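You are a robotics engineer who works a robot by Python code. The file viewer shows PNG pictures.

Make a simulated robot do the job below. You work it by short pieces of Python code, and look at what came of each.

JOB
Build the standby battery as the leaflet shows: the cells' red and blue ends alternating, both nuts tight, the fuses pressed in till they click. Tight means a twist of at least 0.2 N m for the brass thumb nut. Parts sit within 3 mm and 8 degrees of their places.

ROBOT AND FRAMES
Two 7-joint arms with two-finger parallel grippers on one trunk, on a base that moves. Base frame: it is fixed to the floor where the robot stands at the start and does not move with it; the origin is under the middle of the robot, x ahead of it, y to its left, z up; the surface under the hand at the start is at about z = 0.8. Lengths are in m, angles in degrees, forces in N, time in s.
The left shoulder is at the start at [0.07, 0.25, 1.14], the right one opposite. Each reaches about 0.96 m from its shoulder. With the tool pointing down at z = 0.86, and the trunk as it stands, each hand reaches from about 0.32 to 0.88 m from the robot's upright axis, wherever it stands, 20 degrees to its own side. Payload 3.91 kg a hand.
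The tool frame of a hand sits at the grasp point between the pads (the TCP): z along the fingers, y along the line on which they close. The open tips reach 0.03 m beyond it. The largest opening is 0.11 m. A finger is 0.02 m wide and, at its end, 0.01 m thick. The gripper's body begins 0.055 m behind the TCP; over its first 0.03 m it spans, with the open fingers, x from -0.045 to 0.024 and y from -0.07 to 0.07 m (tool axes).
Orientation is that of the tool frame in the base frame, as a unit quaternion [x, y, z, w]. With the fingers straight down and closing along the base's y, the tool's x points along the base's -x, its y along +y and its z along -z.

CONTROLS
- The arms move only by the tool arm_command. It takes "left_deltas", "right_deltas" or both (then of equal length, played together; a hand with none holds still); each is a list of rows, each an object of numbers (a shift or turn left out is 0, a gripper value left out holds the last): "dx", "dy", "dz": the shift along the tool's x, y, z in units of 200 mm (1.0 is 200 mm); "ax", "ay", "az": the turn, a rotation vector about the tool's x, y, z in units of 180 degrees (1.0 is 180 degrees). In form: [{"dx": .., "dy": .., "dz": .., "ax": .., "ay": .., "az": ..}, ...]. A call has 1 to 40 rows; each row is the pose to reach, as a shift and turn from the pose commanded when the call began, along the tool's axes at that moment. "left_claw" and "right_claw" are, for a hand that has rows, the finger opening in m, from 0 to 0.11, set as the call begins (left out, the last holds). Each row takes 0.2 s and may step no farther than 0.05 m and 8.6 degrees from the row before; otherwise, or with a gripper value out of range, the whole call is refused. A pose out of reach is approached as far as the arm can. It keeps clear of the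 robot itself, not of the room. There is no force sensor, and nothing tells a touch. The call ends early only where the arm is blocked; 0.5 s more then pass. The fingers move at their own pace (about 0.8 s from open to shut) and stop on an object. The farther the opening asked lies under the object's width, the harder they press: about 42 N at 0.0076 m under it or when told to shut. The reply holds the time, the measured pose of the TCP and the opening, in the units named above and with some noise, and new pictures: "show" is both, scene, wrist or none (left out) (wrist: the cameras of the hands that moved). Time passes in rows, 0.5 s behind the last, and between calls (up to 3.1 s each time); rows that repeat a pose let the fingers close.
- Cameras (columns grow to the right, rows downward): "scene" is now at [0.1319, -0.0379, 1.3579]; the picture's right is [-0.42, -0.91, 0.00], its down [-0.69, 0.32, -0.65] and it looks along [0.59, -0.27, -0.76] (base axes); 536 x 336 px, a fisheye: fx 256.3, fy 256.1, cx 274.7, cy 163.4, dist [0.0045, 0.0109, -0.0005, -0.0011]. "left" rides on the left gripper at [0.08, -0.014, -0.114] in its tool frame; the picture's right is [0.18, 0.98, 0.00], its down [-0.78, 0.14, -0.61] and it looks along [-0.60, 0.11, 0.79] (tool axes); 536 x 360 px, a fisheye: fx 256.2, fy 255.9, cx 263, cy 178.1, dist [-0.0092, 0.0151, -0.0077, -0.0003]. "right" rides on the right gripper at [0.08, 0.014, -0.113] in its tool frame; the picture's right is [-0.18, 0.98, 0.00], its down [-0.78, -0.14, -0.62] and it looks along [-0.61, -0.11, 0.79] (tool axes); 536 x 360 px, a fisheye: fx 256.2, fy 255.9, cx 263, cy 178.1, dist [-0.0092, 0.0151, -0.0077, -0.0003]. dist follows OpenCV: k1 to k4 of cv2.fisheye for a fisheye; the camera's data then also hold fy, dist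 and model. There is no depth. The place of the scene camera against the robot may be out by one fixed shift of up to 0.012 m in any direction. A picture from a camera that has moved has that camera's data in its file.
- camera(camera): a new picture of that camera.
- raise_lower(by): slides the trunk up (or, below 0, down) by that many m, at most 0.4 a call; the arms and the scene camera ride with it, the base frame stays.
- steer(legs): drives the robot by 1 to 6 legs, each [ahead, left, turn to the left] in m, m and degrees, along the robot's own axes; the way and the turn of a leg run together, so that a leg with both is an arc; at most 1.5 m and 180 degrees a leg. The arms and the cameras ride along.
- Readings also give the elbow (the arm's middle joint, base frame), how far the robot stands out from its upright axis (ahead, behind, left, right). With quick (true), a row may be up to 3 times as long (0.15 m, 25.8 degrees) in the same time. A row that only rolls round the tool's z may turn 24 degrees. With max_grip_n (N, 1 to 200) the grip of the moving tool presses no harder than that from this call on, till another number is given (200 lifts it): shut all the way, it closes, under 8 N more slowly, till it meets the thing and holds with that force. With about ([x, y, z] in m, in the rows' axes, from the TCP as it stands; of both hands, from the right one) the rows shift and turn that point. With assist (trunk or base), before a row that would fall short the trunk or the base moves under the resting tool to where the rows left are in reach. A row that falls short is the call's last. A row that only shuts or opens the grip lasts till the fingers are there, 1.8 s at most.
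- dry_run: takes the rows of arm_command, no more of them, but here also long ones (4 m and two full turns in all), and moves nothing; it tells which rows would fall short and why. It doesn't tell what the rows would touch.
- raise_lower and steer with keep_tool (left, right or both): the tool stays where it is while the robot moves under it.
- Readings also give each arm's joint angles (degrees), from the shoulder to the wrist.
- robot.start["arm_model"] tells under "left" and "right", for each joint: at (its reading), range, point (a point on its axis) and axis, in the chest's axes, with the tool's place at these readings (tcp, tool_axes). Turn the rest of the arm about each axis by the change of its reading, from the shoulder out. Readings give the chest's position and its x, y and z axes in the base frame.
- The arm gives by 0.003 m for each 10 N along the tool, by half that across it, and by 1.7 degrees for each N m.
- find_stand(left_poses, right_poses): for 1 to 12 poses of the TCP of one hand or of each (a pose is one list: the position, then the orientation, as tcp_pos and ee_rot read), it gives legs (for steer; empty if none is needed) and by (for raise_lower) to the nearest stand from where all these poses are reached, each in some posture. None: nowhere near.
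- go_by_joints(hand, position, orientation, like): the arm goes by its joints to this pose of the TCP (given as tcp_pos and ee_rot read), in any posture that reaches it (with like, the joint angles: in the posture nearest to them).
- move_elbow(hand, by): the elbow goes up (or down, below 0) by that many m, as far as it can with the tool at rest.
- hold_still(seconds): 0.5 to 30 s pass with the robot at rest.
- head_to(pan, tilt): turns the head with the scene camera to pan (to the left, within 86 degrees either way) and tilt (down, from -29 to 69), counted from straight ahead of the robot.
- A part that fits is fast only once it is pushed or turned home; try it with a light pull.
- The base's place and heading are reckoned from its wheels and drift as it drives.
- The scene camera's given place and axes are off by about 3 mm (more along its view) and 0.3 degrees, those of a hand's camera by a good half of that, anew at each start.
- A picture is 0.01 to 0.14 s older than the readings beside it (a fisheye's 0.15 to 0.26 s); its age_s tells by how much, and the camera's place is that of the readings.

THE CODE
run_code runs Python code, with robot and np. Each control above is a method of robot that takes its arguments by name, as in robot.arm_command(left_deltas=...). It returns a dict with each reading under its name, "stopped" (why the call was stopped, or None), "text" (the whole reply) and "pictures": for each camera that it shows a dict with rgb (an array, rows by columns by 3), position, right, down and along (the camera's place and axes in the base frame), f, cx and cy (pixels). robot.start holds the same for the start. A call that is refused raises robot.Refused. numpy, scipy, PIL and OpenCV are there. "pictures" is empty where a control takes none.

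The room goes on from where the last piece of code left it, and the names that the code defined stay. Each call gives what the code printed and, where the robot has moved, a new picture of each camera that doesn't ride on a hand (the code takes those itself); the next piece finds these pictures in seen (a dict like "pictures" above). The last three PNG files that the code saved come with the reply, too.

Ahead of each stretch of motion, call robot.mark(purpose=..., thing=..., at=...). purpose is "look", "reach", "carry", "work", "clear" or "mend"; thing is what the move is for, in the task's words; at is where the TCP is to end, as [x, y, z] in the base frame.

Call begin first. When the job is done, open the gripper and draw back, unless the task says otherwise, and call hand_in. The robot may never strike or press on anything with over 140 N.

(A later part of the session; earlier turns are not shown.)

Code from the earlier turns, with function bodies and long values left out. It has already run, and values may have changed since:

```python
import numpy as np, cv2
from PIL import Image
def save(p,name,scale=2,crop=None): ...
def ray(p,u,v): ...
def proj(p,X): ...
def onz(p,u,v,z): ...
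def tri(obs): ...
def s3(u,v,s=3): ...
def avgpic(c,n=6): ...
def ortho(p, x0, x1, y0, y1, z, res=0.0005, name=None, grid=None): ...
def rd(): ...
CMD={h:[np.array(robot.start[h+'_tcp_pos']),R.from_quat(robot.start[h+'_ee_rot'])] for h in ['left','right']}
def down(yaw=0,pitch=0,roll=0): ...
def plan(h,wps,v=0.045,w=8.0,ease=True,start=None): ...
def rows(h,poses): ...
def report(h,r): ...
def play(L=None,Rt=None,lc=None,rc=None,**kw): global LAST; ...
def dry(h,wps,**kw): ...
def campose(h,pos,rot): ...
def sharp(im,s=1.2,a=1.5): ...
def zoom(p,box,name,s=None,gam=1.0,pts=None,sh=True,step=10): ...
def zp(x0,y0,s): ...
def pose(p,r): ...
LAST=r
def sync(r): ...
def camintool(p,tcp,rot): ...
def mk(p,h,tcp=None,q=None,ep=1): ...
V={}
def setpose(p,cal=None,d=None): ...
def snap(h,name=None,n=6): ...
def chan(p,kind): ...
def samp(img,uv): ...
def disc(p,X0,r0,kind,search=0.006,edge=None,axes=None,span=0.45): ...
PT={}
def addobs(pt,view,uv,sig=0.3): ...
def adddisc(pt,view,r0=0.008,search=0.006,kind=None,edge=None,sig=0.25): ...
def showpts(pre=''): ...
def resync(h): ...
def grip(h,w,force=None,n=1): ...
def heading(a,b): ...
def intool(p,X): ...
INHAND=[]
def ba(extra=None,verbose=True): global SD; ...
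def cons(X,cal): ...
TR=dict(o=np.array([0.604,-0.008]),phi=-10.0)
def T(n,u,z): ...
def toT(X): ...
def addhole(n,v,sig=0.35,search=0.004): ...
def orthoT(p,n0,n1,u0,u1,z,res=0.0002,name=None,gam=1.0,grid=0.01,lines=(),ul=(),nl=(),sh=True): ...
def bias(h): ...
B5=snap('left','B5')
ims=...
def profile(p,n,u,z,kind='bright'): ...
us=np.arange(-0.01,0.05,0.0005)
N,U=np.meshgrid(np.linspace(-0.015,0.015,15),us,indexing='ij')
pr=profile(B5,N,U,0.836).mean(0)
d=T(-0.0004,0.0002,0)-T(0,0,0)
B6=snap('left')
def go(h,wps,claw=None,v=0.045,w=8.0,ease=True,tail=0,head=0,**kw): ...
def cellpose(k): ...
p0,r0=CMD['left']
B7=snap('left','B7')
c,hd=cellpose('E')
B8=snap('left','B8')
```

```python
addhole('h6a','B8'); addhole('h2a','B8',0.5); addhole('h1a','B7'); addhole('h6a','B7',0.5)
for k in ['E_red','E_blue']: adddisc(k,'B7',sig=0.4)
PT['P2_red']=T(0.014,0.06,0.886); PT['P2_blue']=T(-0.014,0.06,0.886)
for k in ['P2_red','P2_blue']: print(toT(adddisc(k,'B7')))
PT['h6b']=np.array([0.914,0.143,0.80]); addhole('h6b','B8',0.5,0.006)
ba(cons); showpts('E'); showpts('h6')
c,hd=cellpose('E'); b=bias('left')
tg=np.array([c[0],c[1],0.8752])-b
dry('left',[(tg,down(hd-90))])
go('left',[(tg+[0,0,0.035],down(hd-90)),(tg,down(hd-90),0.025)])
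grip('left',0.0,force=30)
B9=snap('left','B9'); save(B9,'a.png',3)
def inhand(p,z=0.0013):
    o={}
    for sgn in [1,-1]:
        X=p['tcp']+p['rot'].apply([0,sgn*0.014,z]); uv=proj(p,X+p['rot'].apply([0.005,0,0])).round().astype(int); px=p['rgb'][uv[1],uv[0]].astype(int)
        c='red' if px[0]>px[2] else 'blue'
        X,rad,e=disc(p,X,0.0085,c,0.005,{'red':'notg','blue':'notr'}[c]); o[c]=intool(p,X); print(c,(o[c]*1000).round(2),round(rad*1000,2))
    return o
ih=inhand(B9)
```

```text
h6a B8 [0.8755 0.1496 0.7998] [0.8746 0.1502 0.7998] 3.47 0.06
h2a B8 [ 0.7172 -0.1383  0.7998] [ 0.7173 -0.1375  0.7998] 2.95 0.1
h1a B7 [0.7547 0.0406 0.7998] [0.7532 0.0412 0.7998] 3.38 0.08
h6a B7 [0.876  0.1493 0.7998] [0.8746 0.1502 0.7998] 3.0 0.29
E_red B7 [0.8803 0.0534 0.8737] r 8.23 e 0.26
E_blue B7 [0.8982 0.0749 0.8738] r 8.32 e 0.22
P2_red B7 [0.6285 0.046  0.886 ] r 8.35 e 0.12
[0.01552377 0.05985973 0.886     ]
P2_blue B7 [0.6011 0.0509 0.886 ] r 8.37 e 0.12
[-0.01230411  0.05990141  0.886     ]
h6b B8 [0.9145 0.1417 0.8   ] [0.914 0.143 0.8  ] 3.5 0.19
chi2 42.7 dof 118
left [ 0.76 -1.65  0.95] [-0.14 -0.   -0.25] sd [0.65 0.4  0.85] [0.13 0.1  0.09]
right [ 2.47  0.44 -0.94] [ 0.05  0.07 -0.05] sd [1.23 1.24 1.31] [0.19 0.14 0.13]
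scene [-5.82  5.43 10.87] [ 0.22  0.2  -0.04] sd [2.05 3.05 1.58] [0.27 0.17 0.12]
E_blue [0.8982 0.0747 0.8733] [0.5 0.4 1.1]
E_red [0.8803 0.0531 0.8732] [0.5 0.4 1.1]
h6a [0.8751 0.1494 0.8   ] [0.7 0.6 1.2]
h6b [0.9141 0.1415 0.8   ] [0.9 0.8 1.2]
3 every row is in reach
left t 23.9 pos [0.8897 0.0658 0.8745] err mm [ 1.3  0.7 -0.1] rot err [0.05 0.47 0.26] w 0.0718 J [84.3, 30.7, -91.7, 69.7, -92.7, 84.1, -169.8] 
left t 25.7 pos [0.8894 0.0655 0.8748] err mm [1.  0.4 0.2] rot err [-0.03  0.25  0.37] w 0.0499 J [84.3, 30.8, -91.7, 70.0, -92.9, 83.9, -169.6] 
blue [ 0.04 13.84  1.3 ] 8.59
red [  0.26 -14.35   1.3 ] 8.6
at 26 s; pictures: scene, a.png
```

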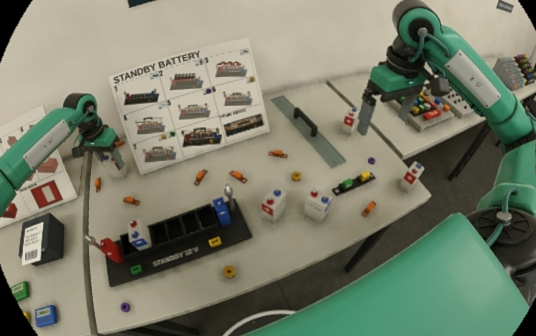

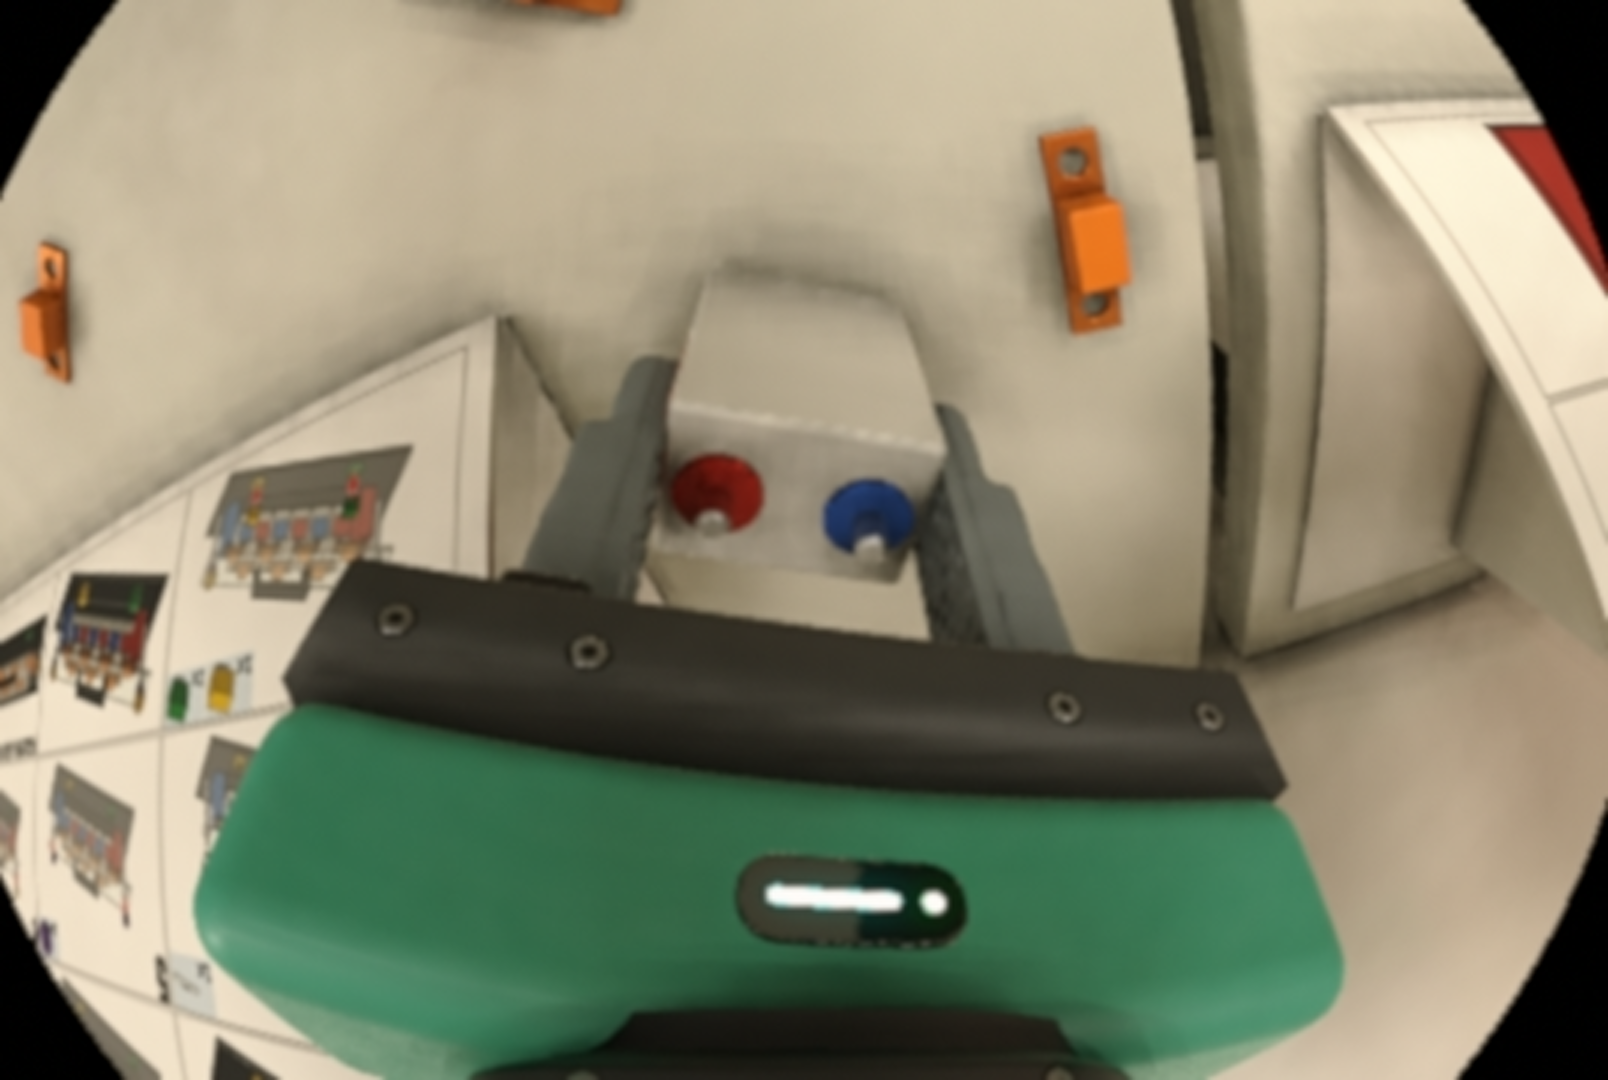

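```python
addhole('h6a','B9'); addhole('h2a','B9',0.6)
for c in ['red','blue']:
    PT['E_'+c+'_h']=PT['E_'+c].copy(); adddisc('E_'+c+'_h','B9')
INHAND.append(('B9','E_red_h','E_blue_h'))
ba(cons,False)
robot.mark(purpose='carry',thing='cell',at=T(0,-0.02,0.886).tolist())
p0,r0=CMD['left']
go('left',[(p0+[0,0,0.03],r0,0.03),(T(0.12,0.0,0.95),down(25)),(T(0,-0.02,0.945),down(80)),(T(0,-0.02,0.918),down(80),0.02)],tail=2)
def rimcheck(p,uc,name='a.png'):
    t=toT(p['tcp']); print('tcp in tray',(t*1000).round(1))
    side=-1 if p['rot'].apply([1,0,0])[1]<0 else 1
    u0,u1=(uc-0.075,uc+0.045) if side<0 else (uc-0.045,uc+0.075)
    orthoT(p,-0.04,0.04,u0,u1,0.836,res=0.0001,gam=0.5,ul=[uc+side*0.06,uc+side*0.02,uc+side*0.017],nl=[-0.025,0.025,-0.03,0.03],name=name)
B10=snap('left','B10'); rimcheck(B10,-0.02); ih=inhand(B10); print([ (toT(B10['tcp']+B10['rot'].apply(v))*1000).round(1) for v in ih.values()])
```

```text
h6a B9 [0.8753 0.1515 0.8   ] [0.8751 0.1494 0.8   ] 3.72 0.05
h2a B9 [ 0.7173 -0.1361  0.8   ] [ 0.7171 -0.1375  0.8   ] 3.05 0.07
E_red_h B9 [0.8803 0.0544 0.8732] r 8.61 e 0.11
E_blue_h B9 [0.8982 0.0762 0.8733] r 8.58 e 0.17
left t 30.0 pos [ 0.5994 -0.0312  0.9199] err mm [ 0.1 -1.3  1.9] rot err [-0.21  0.42  0.02] w 0.0499 J [87.5, 31.9, -91.6, 119.9, -93.1, 88.2, -1.6] 
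tcp in tray [ 3.000e-01 -2.120e+01  9.199e+02]
blue [-0.32 14.1   1.3 ] 8.76
red [ -0.08 -14.17   1.3 ] 8.61
[array([-13.8, -20.9, 918.7]), array([ 14.5, -21.2, 918.5])]
at 30 s; pictures: scene, a.png
```

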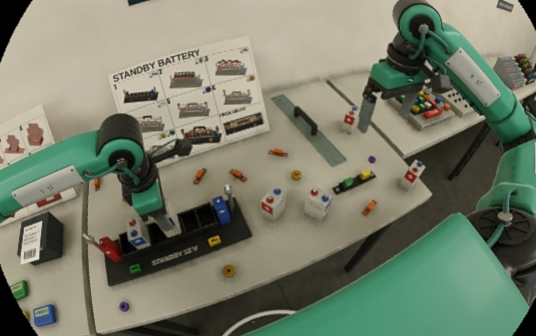

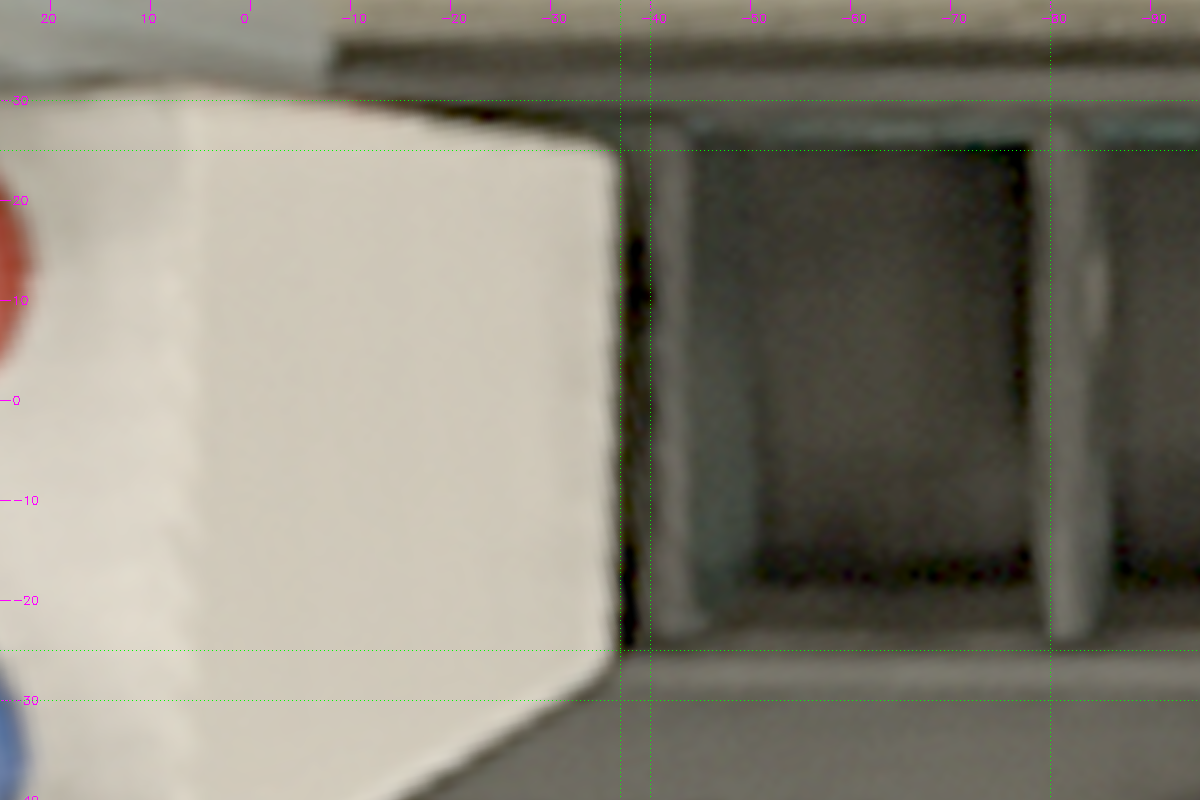

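```python
def dT(n,u,z=0): return T(n,u,z)-T(0,0,0)
p0,r0=CMD['left']
d=dT(0.0009,-0.0002)
go('left',[(p0+d+[0,0,-0.004],r0,0.004),(p0+d+[0,0,-0.013],r0,0.007),(p0+d+[0,0,-0.034],r0,0.012)])
print(toT(LAST['left_tcp_pos']))
TR['o']=T(0.0012,-0.001,0)[:2]
ok=LAST['left_tcp_pos'][2]<0.8885
if ok:
    p0,r0=CMD['left']
    robot.mark(purpose='clear',thing='cell',at=(p0+[0,0,0.065]).tolist())
    go('left',[(p0+[0,0,0.065],r0)],claw=0.072,head=1,tail=2)
    B11=snap('left','B11'); save(B11,'a.png',3)
    PT['P4_red']=T(0.014,-0.02,0.886); PT['P4_blue']=T(-0.014,-0.02,0.886)
    for k in ['P4_red','P4_blue']: print(toT(adddisc(k,'B11')))
for k in 'ABCF': print(k,cellpose(k))
```

```text
left t 31.4 pos [ 0.6014 -0.0308  0.8862] err mm [ 1.2 -0.5  2.2] rot err [ 0.22 -0.26  0.34] w 0.0498 J [84.8, 31.4, -94.0, 119.3, -97.5, 86.5, -1.1] 
[ 0.00219868 -0.0205051   0.8862    ]
left t 33.0 pos [ 0.6005 -0.0298  0.9502] err mm [0.3 0.5 1.2] rot err [-0.16  0.01 -0.07] w 0.0719 J [90.6, 31.9, -89.9, 120.1, -89.5, 89.8, -1.6] 
P4_red B11 [ 0.6152 -0.0318  0.886 ] r 8.32 e 0.12
[ 0.0147963  -0.01812898  0.886     ]
P4_blue B11 [ 0.5877 -0.0271  0.886 ] r 8.42 e 0.08
[-0.01315016 -0.01826082  0.886     ]
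A (array([ 0.52287952, -0.25534678,  0.87314122]), np.float64(-69.55472500448647))
B (array([ 0.46425767, -0.3384962 ,  0.87317825]), np.float64(-159.78533994330292))
C (array([ 0.3689407 , -0.61321338,  0.87317298]), np.float64(-84.74991322434889))
F (array([ 0.63428935, -0.6333831 ,  0.87316794]), np.float64(-68.12239659485098))
at 33 s; pictures: scene, a.png
```

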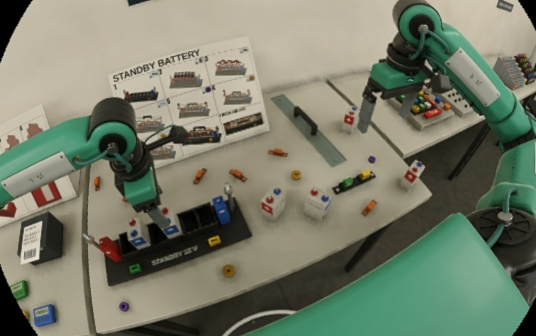

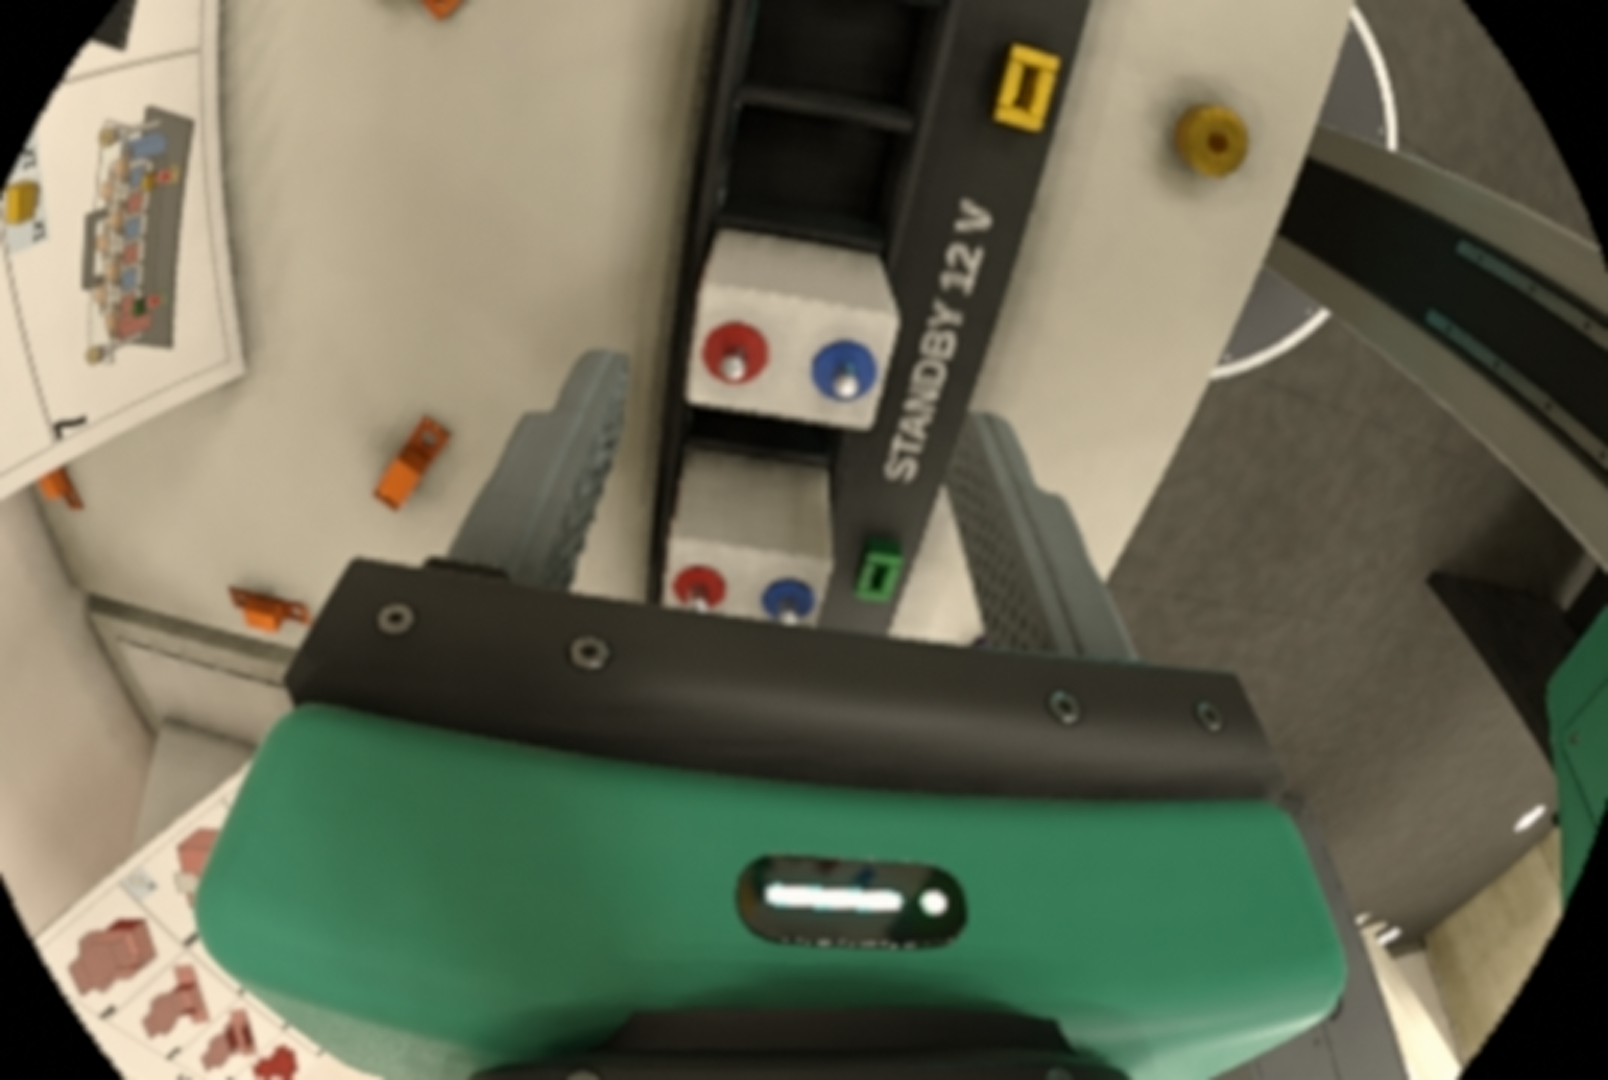

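```python
for k in ['P2_red','P2_blue']: 
    X=disc(B11,PT[k],0.0085,k[3:],0.004,{'red':'notg','blue':'notr'}[k[3:]]); print(toT(X[0]),X[1:])
ims=[ortho(V[v],0.82,1.16,-0.08,0.26,0.80,0.0005,None,0.02) for v in ['B8','B9']]
Image.fromarray(np.hstack(ims)).save('a.png')
ims=[ortho(V[v],0.82,1.16,-0.08,0.26,0.80,0.0005,None,0.02) for v in ['B7','B11']]
Image.fromarray(np.hstack(ims)).save('b.png')
zoom(B9,(350,170,480,260),'c.png',gam=1.0);
```

```text
[0.0145496  0.06123963 0.8863158 ] (np.float64(0.008343873544185336), np.float64(0.00027625634897910506))
[-0.01338028  0.06227662  0.88497956] (np.float64(0.008388488123039365), np.float64(0.0001581388639451866))
c.png origin 350 170 scale 11
at 33 s; pictures: a.png, b.png, c.png
```

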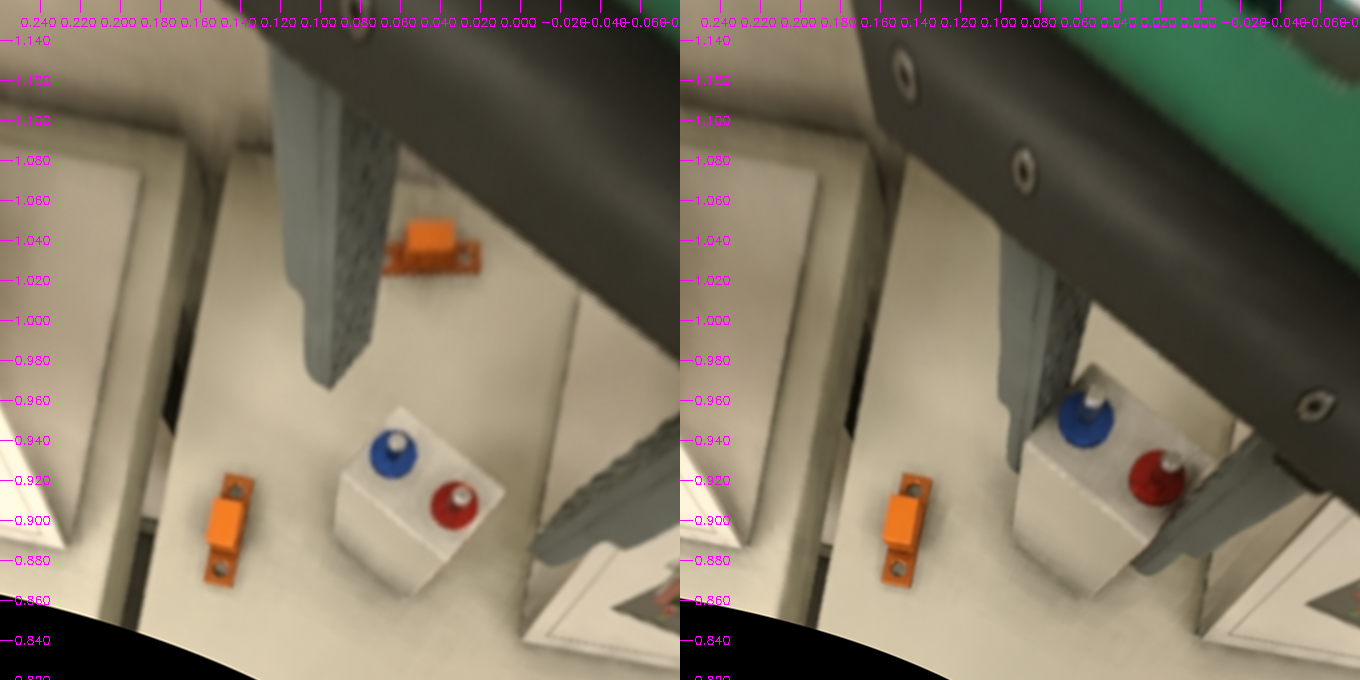

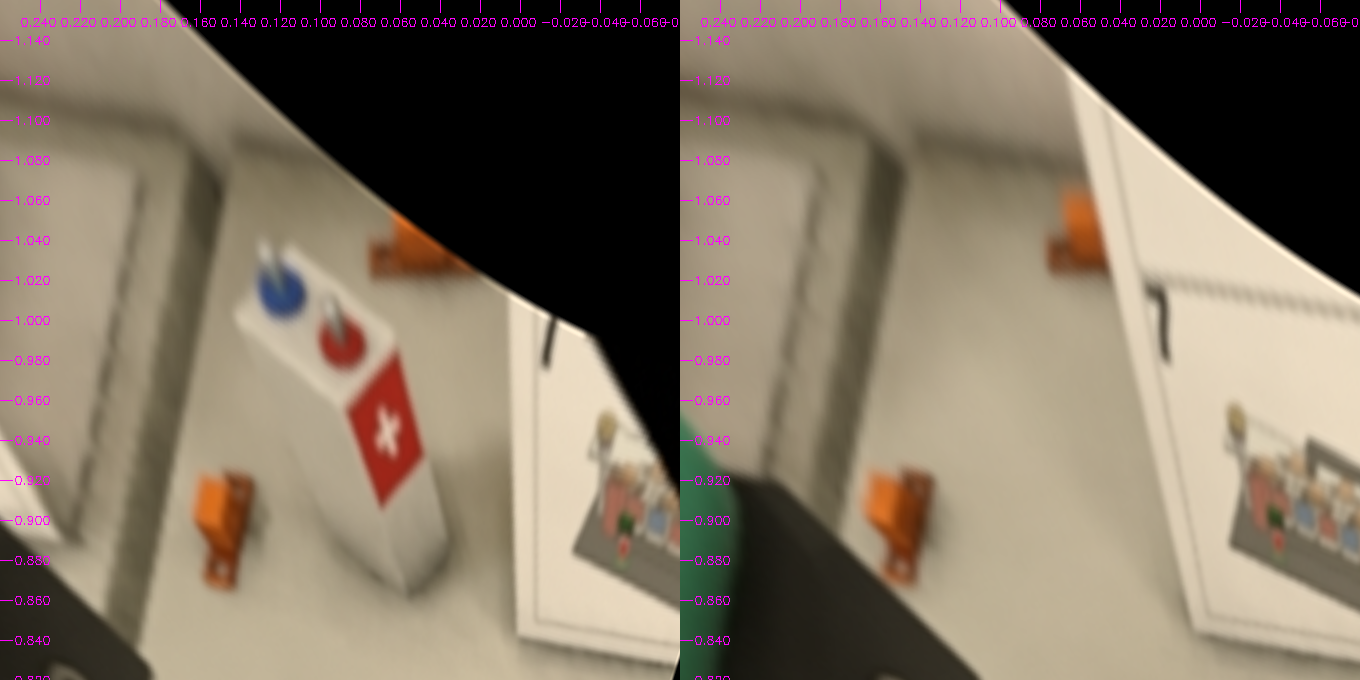

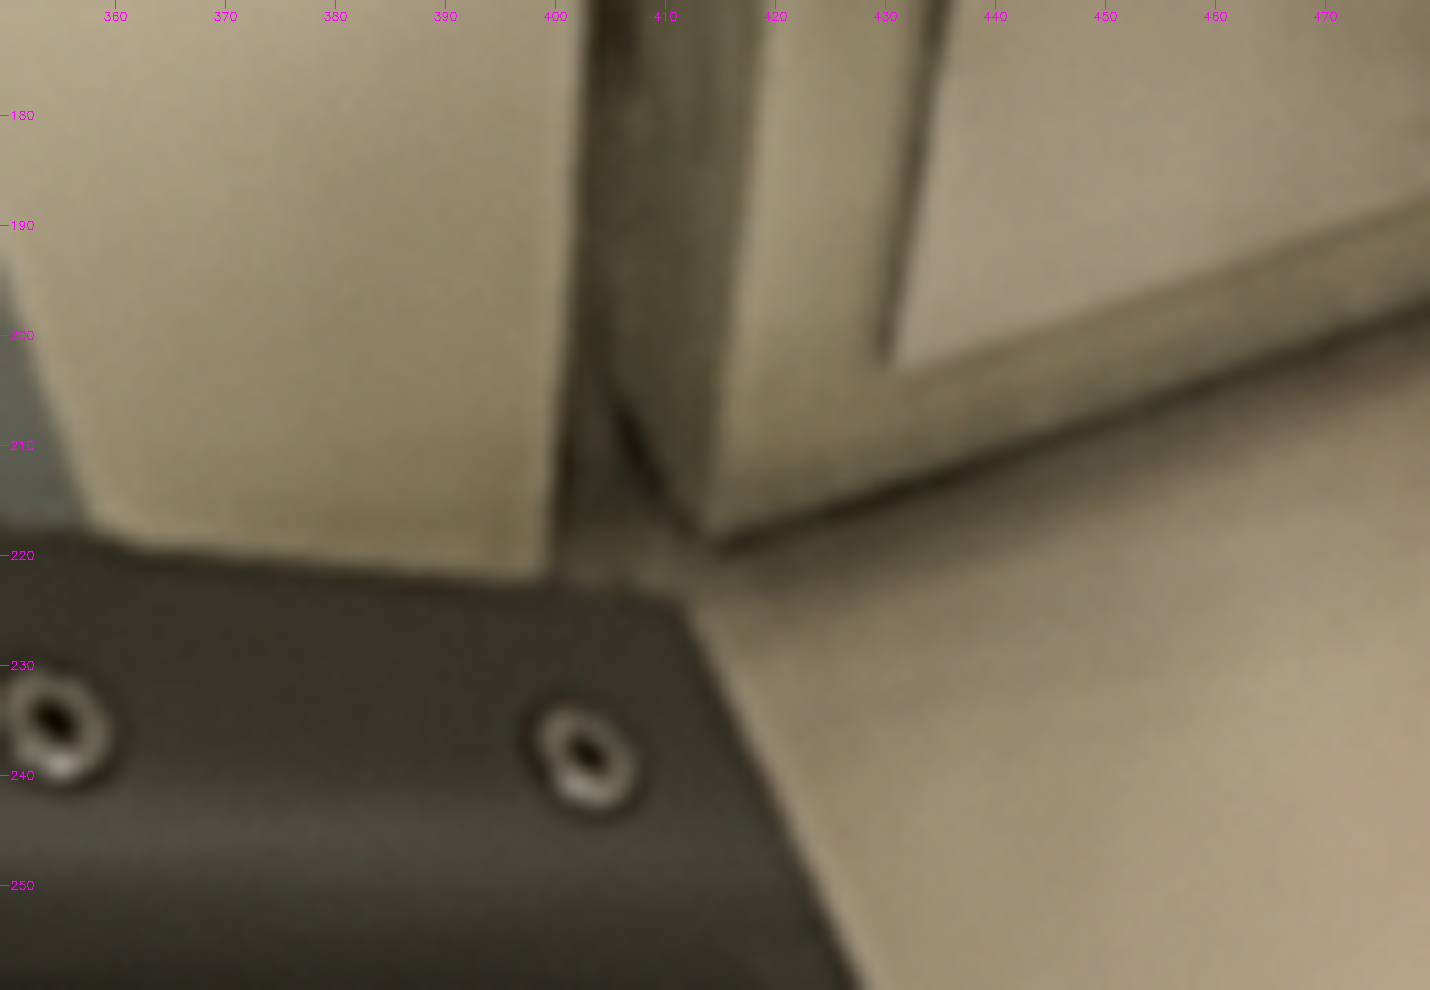

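```python
resync('right')
c,hd=cellpose('B'); yawB=hd+90
l6=(PT['h6a']+PT['h6b'])/2; y6=heading(PT['h6a'],PT['h6b'])
wl=[((0.72,0.05,0.965),down(45)),((l6[0],l6[1],0.885),down(y6))]
wr=[((c[0],c[1],0.935),down(yawB))]
dry('left',wl); dry('right',wr)
robot.mark(purpose='reach',thing='cell',at=[c[0],c[1],0.875])
pl=plan('left',wl); pr=plan('right',wr,w=5.5)
play(L=pl+[pl[-1]]*2,Rt=pr,lc=0.04,rc=0.072)
C1=snap('right','C1'); save(C1,'a.png',3)
B12=snap('left','B12'); save(B12,'b.png',3)
for k in ['B_red','B_blue']: adddisc(k,'C1')
```

```text
14 every row is in reach
9 every row is in reach
left t 36.9 pos [0.8961 0.1467 0.883 ] err mm [ 1.   0.4 -2. ] rot err [0.25 0.2  0.22] w 0.0398 J [84.6, 39.0, -90.8, 72.2, -92.8, 84.8, -148.5] 
right t 36.9 pos [ 0.4632 -0.3381  0.9359] err mm [-1.1  0.4  0.9] rot err [ 0.04  0.25 -0.01] w 0.0718 J [57.4, 61.4, -56.6, 140.0, -96.7, 103.9, -47.2] 
B_red C1 [ 0.4777 -0.3328  0.8732] r 8.44 e 0.15
B_blue C1 [ 0.4513 -0.3425  0.8732] r 8.50 e 0.13
at 37 s; pictures: scene, a.png, b.png
```

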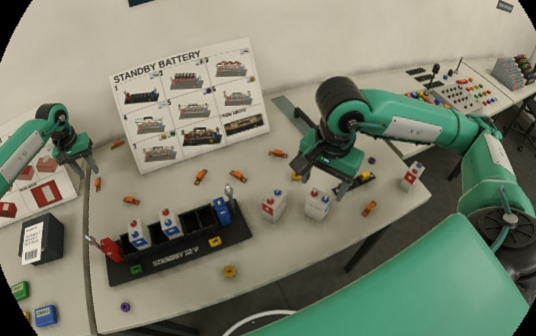

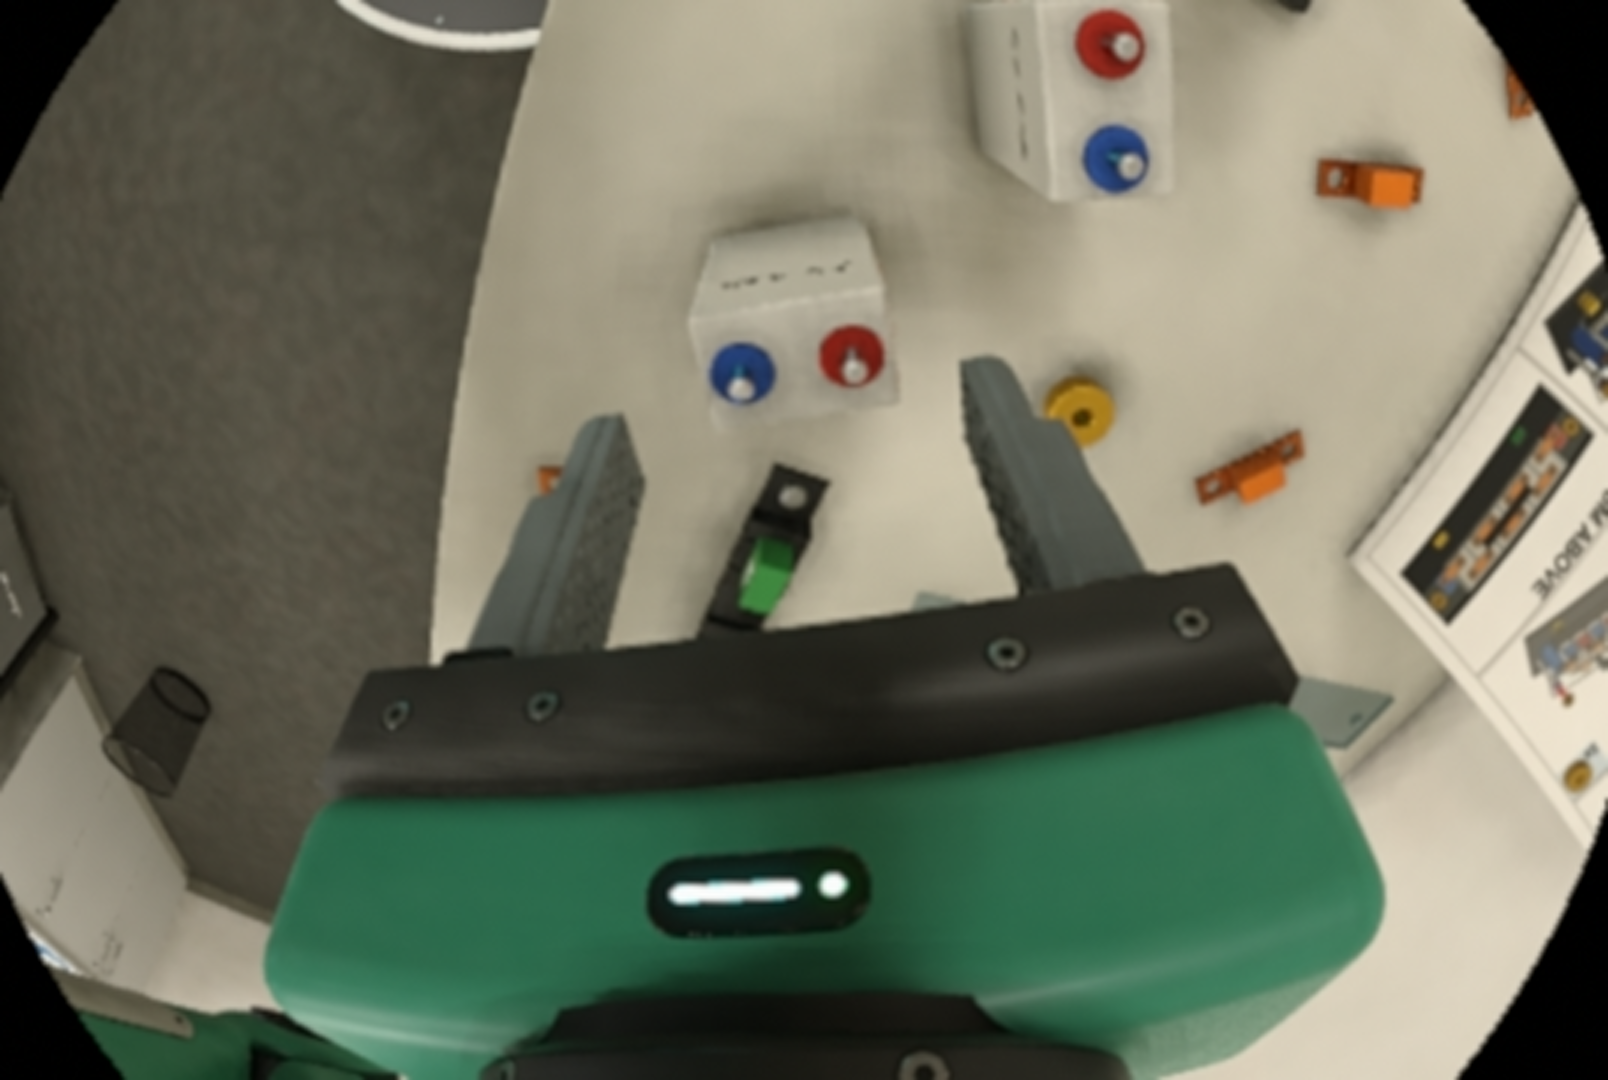

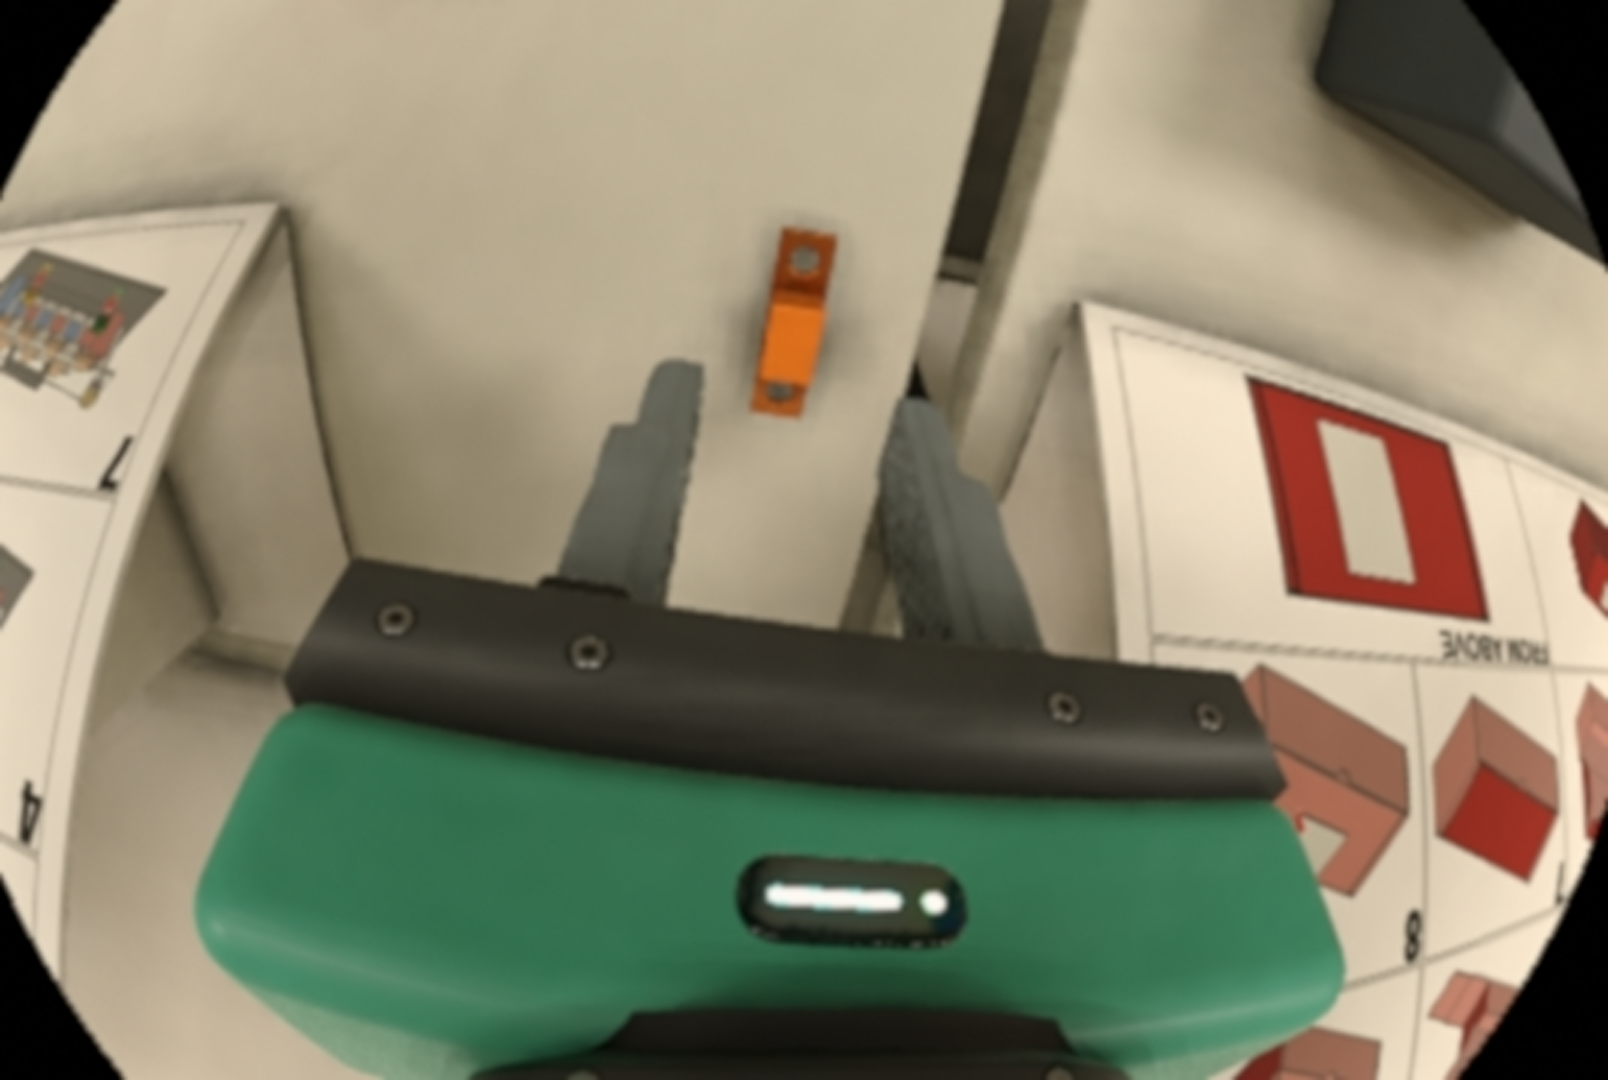

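```python
for k in ['A_red','A_blue']: adddisc(k,'C1')
addhole('h3a','C1',0.5); addhole('h4a','C1',0.5); addhole('h6a','B12')
ba(cons,False)
def pickcell(h,k,yaw,view):
    c,hd=cellpose(k); b=bias(h)*0.5; b[2]=0.0005
    tg=np.array([c[0],c[1],0.8752])-b
    go(h,[(tg+[0,0,0.035],down(yaw)),(tg,down(yaw),0.025)])
    grip(h,0.0,force=30)
    p=snap(h,view); save(p,'a.png',3)
    for col in ['red','blue']:
        PT[k+'_'+col+'_h']=PT[k+'_'+col].copy(); adddisc(k+'_'+col+'_h',view)
    INHAND.append((view,k+'_red_h',k+'_blue_h'))
    return p
C2=pickcell('right','B',cellpose('B')[1]+90,'C2')
for k in ['A_red','A_blue']: adddisc(k,'C2')
addhole('h3a','C2',0.5); addhole('h4a','C2',0.5)
ba(cons); ih=inhand(C2)
```

```text
A_red C1 [ 0.5192 -0.2405  0.8731] r 8.50 e 0.10
A_blue C1 [ 0.5287 -0.267   0.8732] r 8.53 e 0.07
h3a C1 [ 0.653  -0.2462  0.7995] [ 0.6526 -0.248   0.7995] 3.5 0.12
h4a C1 [ 0.6601 -0.3892  0.7995] [ 0.659  -0.3901  0.7995] 3.39 0.13
h6a B12 [0.8752 0.1506 0.7995] [0.8756 0.1506 0.7995] 3.69 0.05
right t 38.2 pos [ 0.4636 -0.3404  0.8751] err mm [-2.1 -2.   0.4] rot err [ 0.04  0.25 -0.04] w 0.0718 J [50.5, 61.9, -61.1, 138.3, -107.0, 98.2, -50.0] 
right t 39.7 pos [ 0.4634 -0.3401  0.8756] err mm [-2.3 -1.7  0.9] rot err [ 0.1   0.35 -0.04] w 0.0501 J [50.5, 61.9, -61.1, 138.3, -106.8, 98.2, -50.0] 
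B_red_h C2 [ 0.4779 -0.3349  0.8735] r 8.50 e 0.11
B_blue_h C2 [ 0.4518 -0.3445  0.8736] r 8.47 e 0.14
A_red C2 [ 0.5185 -0.2442  0.8735] r 8.52 e 0.09
A_blue C2 [ 0.5279 -0.2703  0.8735] r 8.55 e 0.07
h3a C2 [ 0.6518 -0.2494  0.7998] [ 0.6529 -0.2473  0.7998] 3.51 0.14
h4a C2 [ 0.6587 -0.3911  0.7998] [ 0.6599 -0.3893  0.7998] 3.4 0.1
chi2 87.7 dof 147
left [ 0.39 -1.63  0.9 ] [-0.12  0.04 -0.3 ] sd [0.55 0.33 0.81] [0.12 0.09 0.07]
right [ 2.66 -0.5  -0.49] [-0.11  0.19 -0.09] sd [0.73 0.4  0.95] [0.12 0.1  0.11]
scene [-5.38  5.48 10.78] [ 0.24  0.15 -0.07] sd [1.71 2.94 1.3 ] [0.26 0.14 0.11]
red [ 0.92 14.41  1.49] 8.53
blue [  1.08 -13.44   1.47] 8.49
at 40 s; pictures: scene, a.png
```

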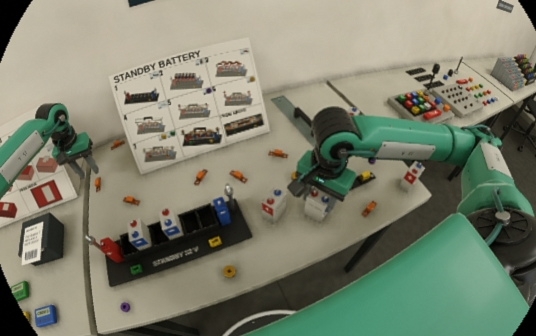

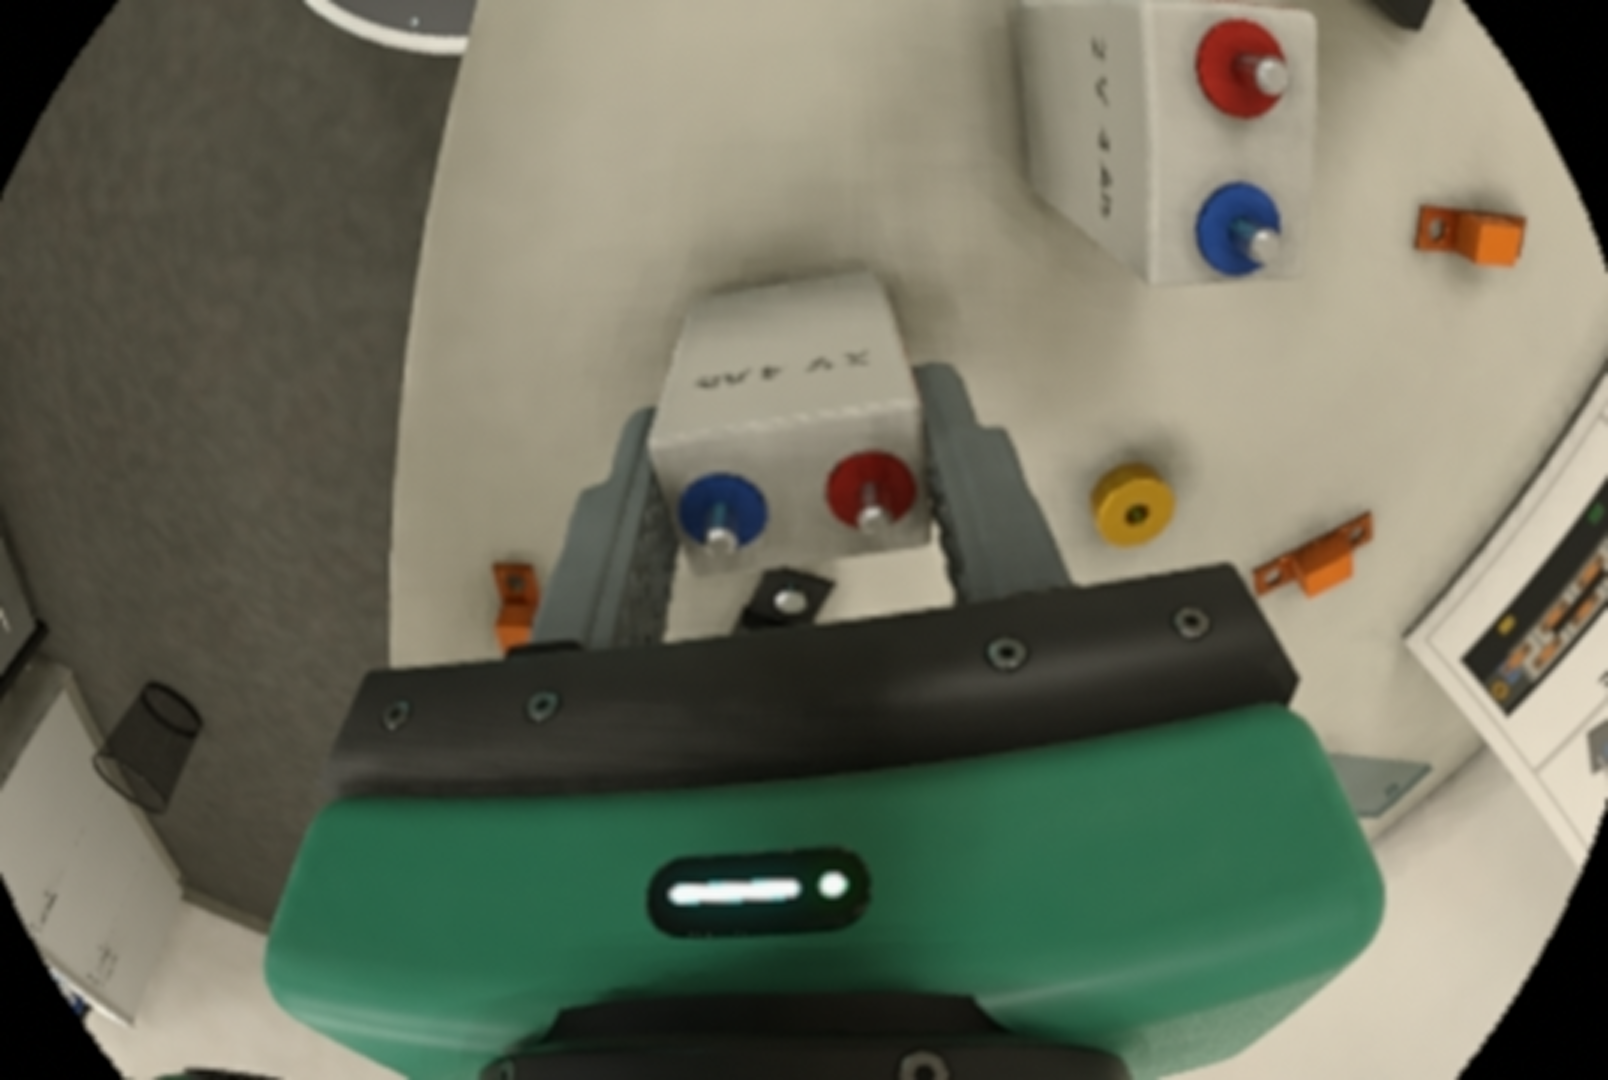

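```python
for v in V.values():
    if v['cam']!='scene' and 'loose' not in v: v['loose']=2
_mk=mk
def mk(p,h,tcp=None,q=None,ep=1):
    p=_mk(p,h,tcp,q,ep)
    if h!='scene': p['loose']=2
    return p
ba(cons)
p0,r0=CMD['right']
w=[(p0+[0,0,0.04],r0,0.03),(p0+[0.005,0.02,0.10],down(-74)),(T(-0.075,-0.15,0.99),down(-93)),(T(0,-0.10,0.975),down(-100)),(T(0,-0.10,0.918),down(-100),0.025)]
r=dry('right',w)
if 'every row is in reach' in r['text']:
    robot.mark(purpose='carry',thing='cell',at=T(0,-0.10,0.887).tolist())
    go('right',w,tail=2)
    C3=snap('right','C3'); rimcheck(C3,-0.10); save(C3,'b.png',3); ih=inhand(C3); print([ (toT(C3['tcp']+C3['rot'].apply(v))*1000).round(1) for v in ih.values()])
```

```text
chi2 54.5 dof 147
left [ 0.21 -1.53  0.08] [-0.11  0.01 -0.23] sd [0.71 0.38 1.04] [0.14 0.12 0.1 ]
right [ 2.39 -0.69 -1.02] [-0.05  0.19 -0.06] sd [0.91 0.45 1.15] [0.15 0.13 0.13]
scene [-4.95  4.59 10.12] [ 0.21  0.12 -0.05] sd [1.85 3.   1.44] [0.27 0.16 0.12]
13 every row is in reach
right t 43.4 pos [ 0.5845 -0.1098  0.9199] err mm [-1.9  0.1  1.9] rot err [-0.26 -0.22  0.02] w 0.0501 J [81.0, 21.4, -84.8, 114.7, -97.2, 95.3, 2.3] 
tcp in tray [  -1.9 -100.2  919.9]
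red [ 0.56 14.26  1.3 ] 8.61
blue [  0.59 -13.88   1.3 ] 8.78
[array([ 12.3, -99.7, 918.7]), array([-15.8, -99.7, 918.5])]
at 43 s; pictures: scene, a.png, b.png
```

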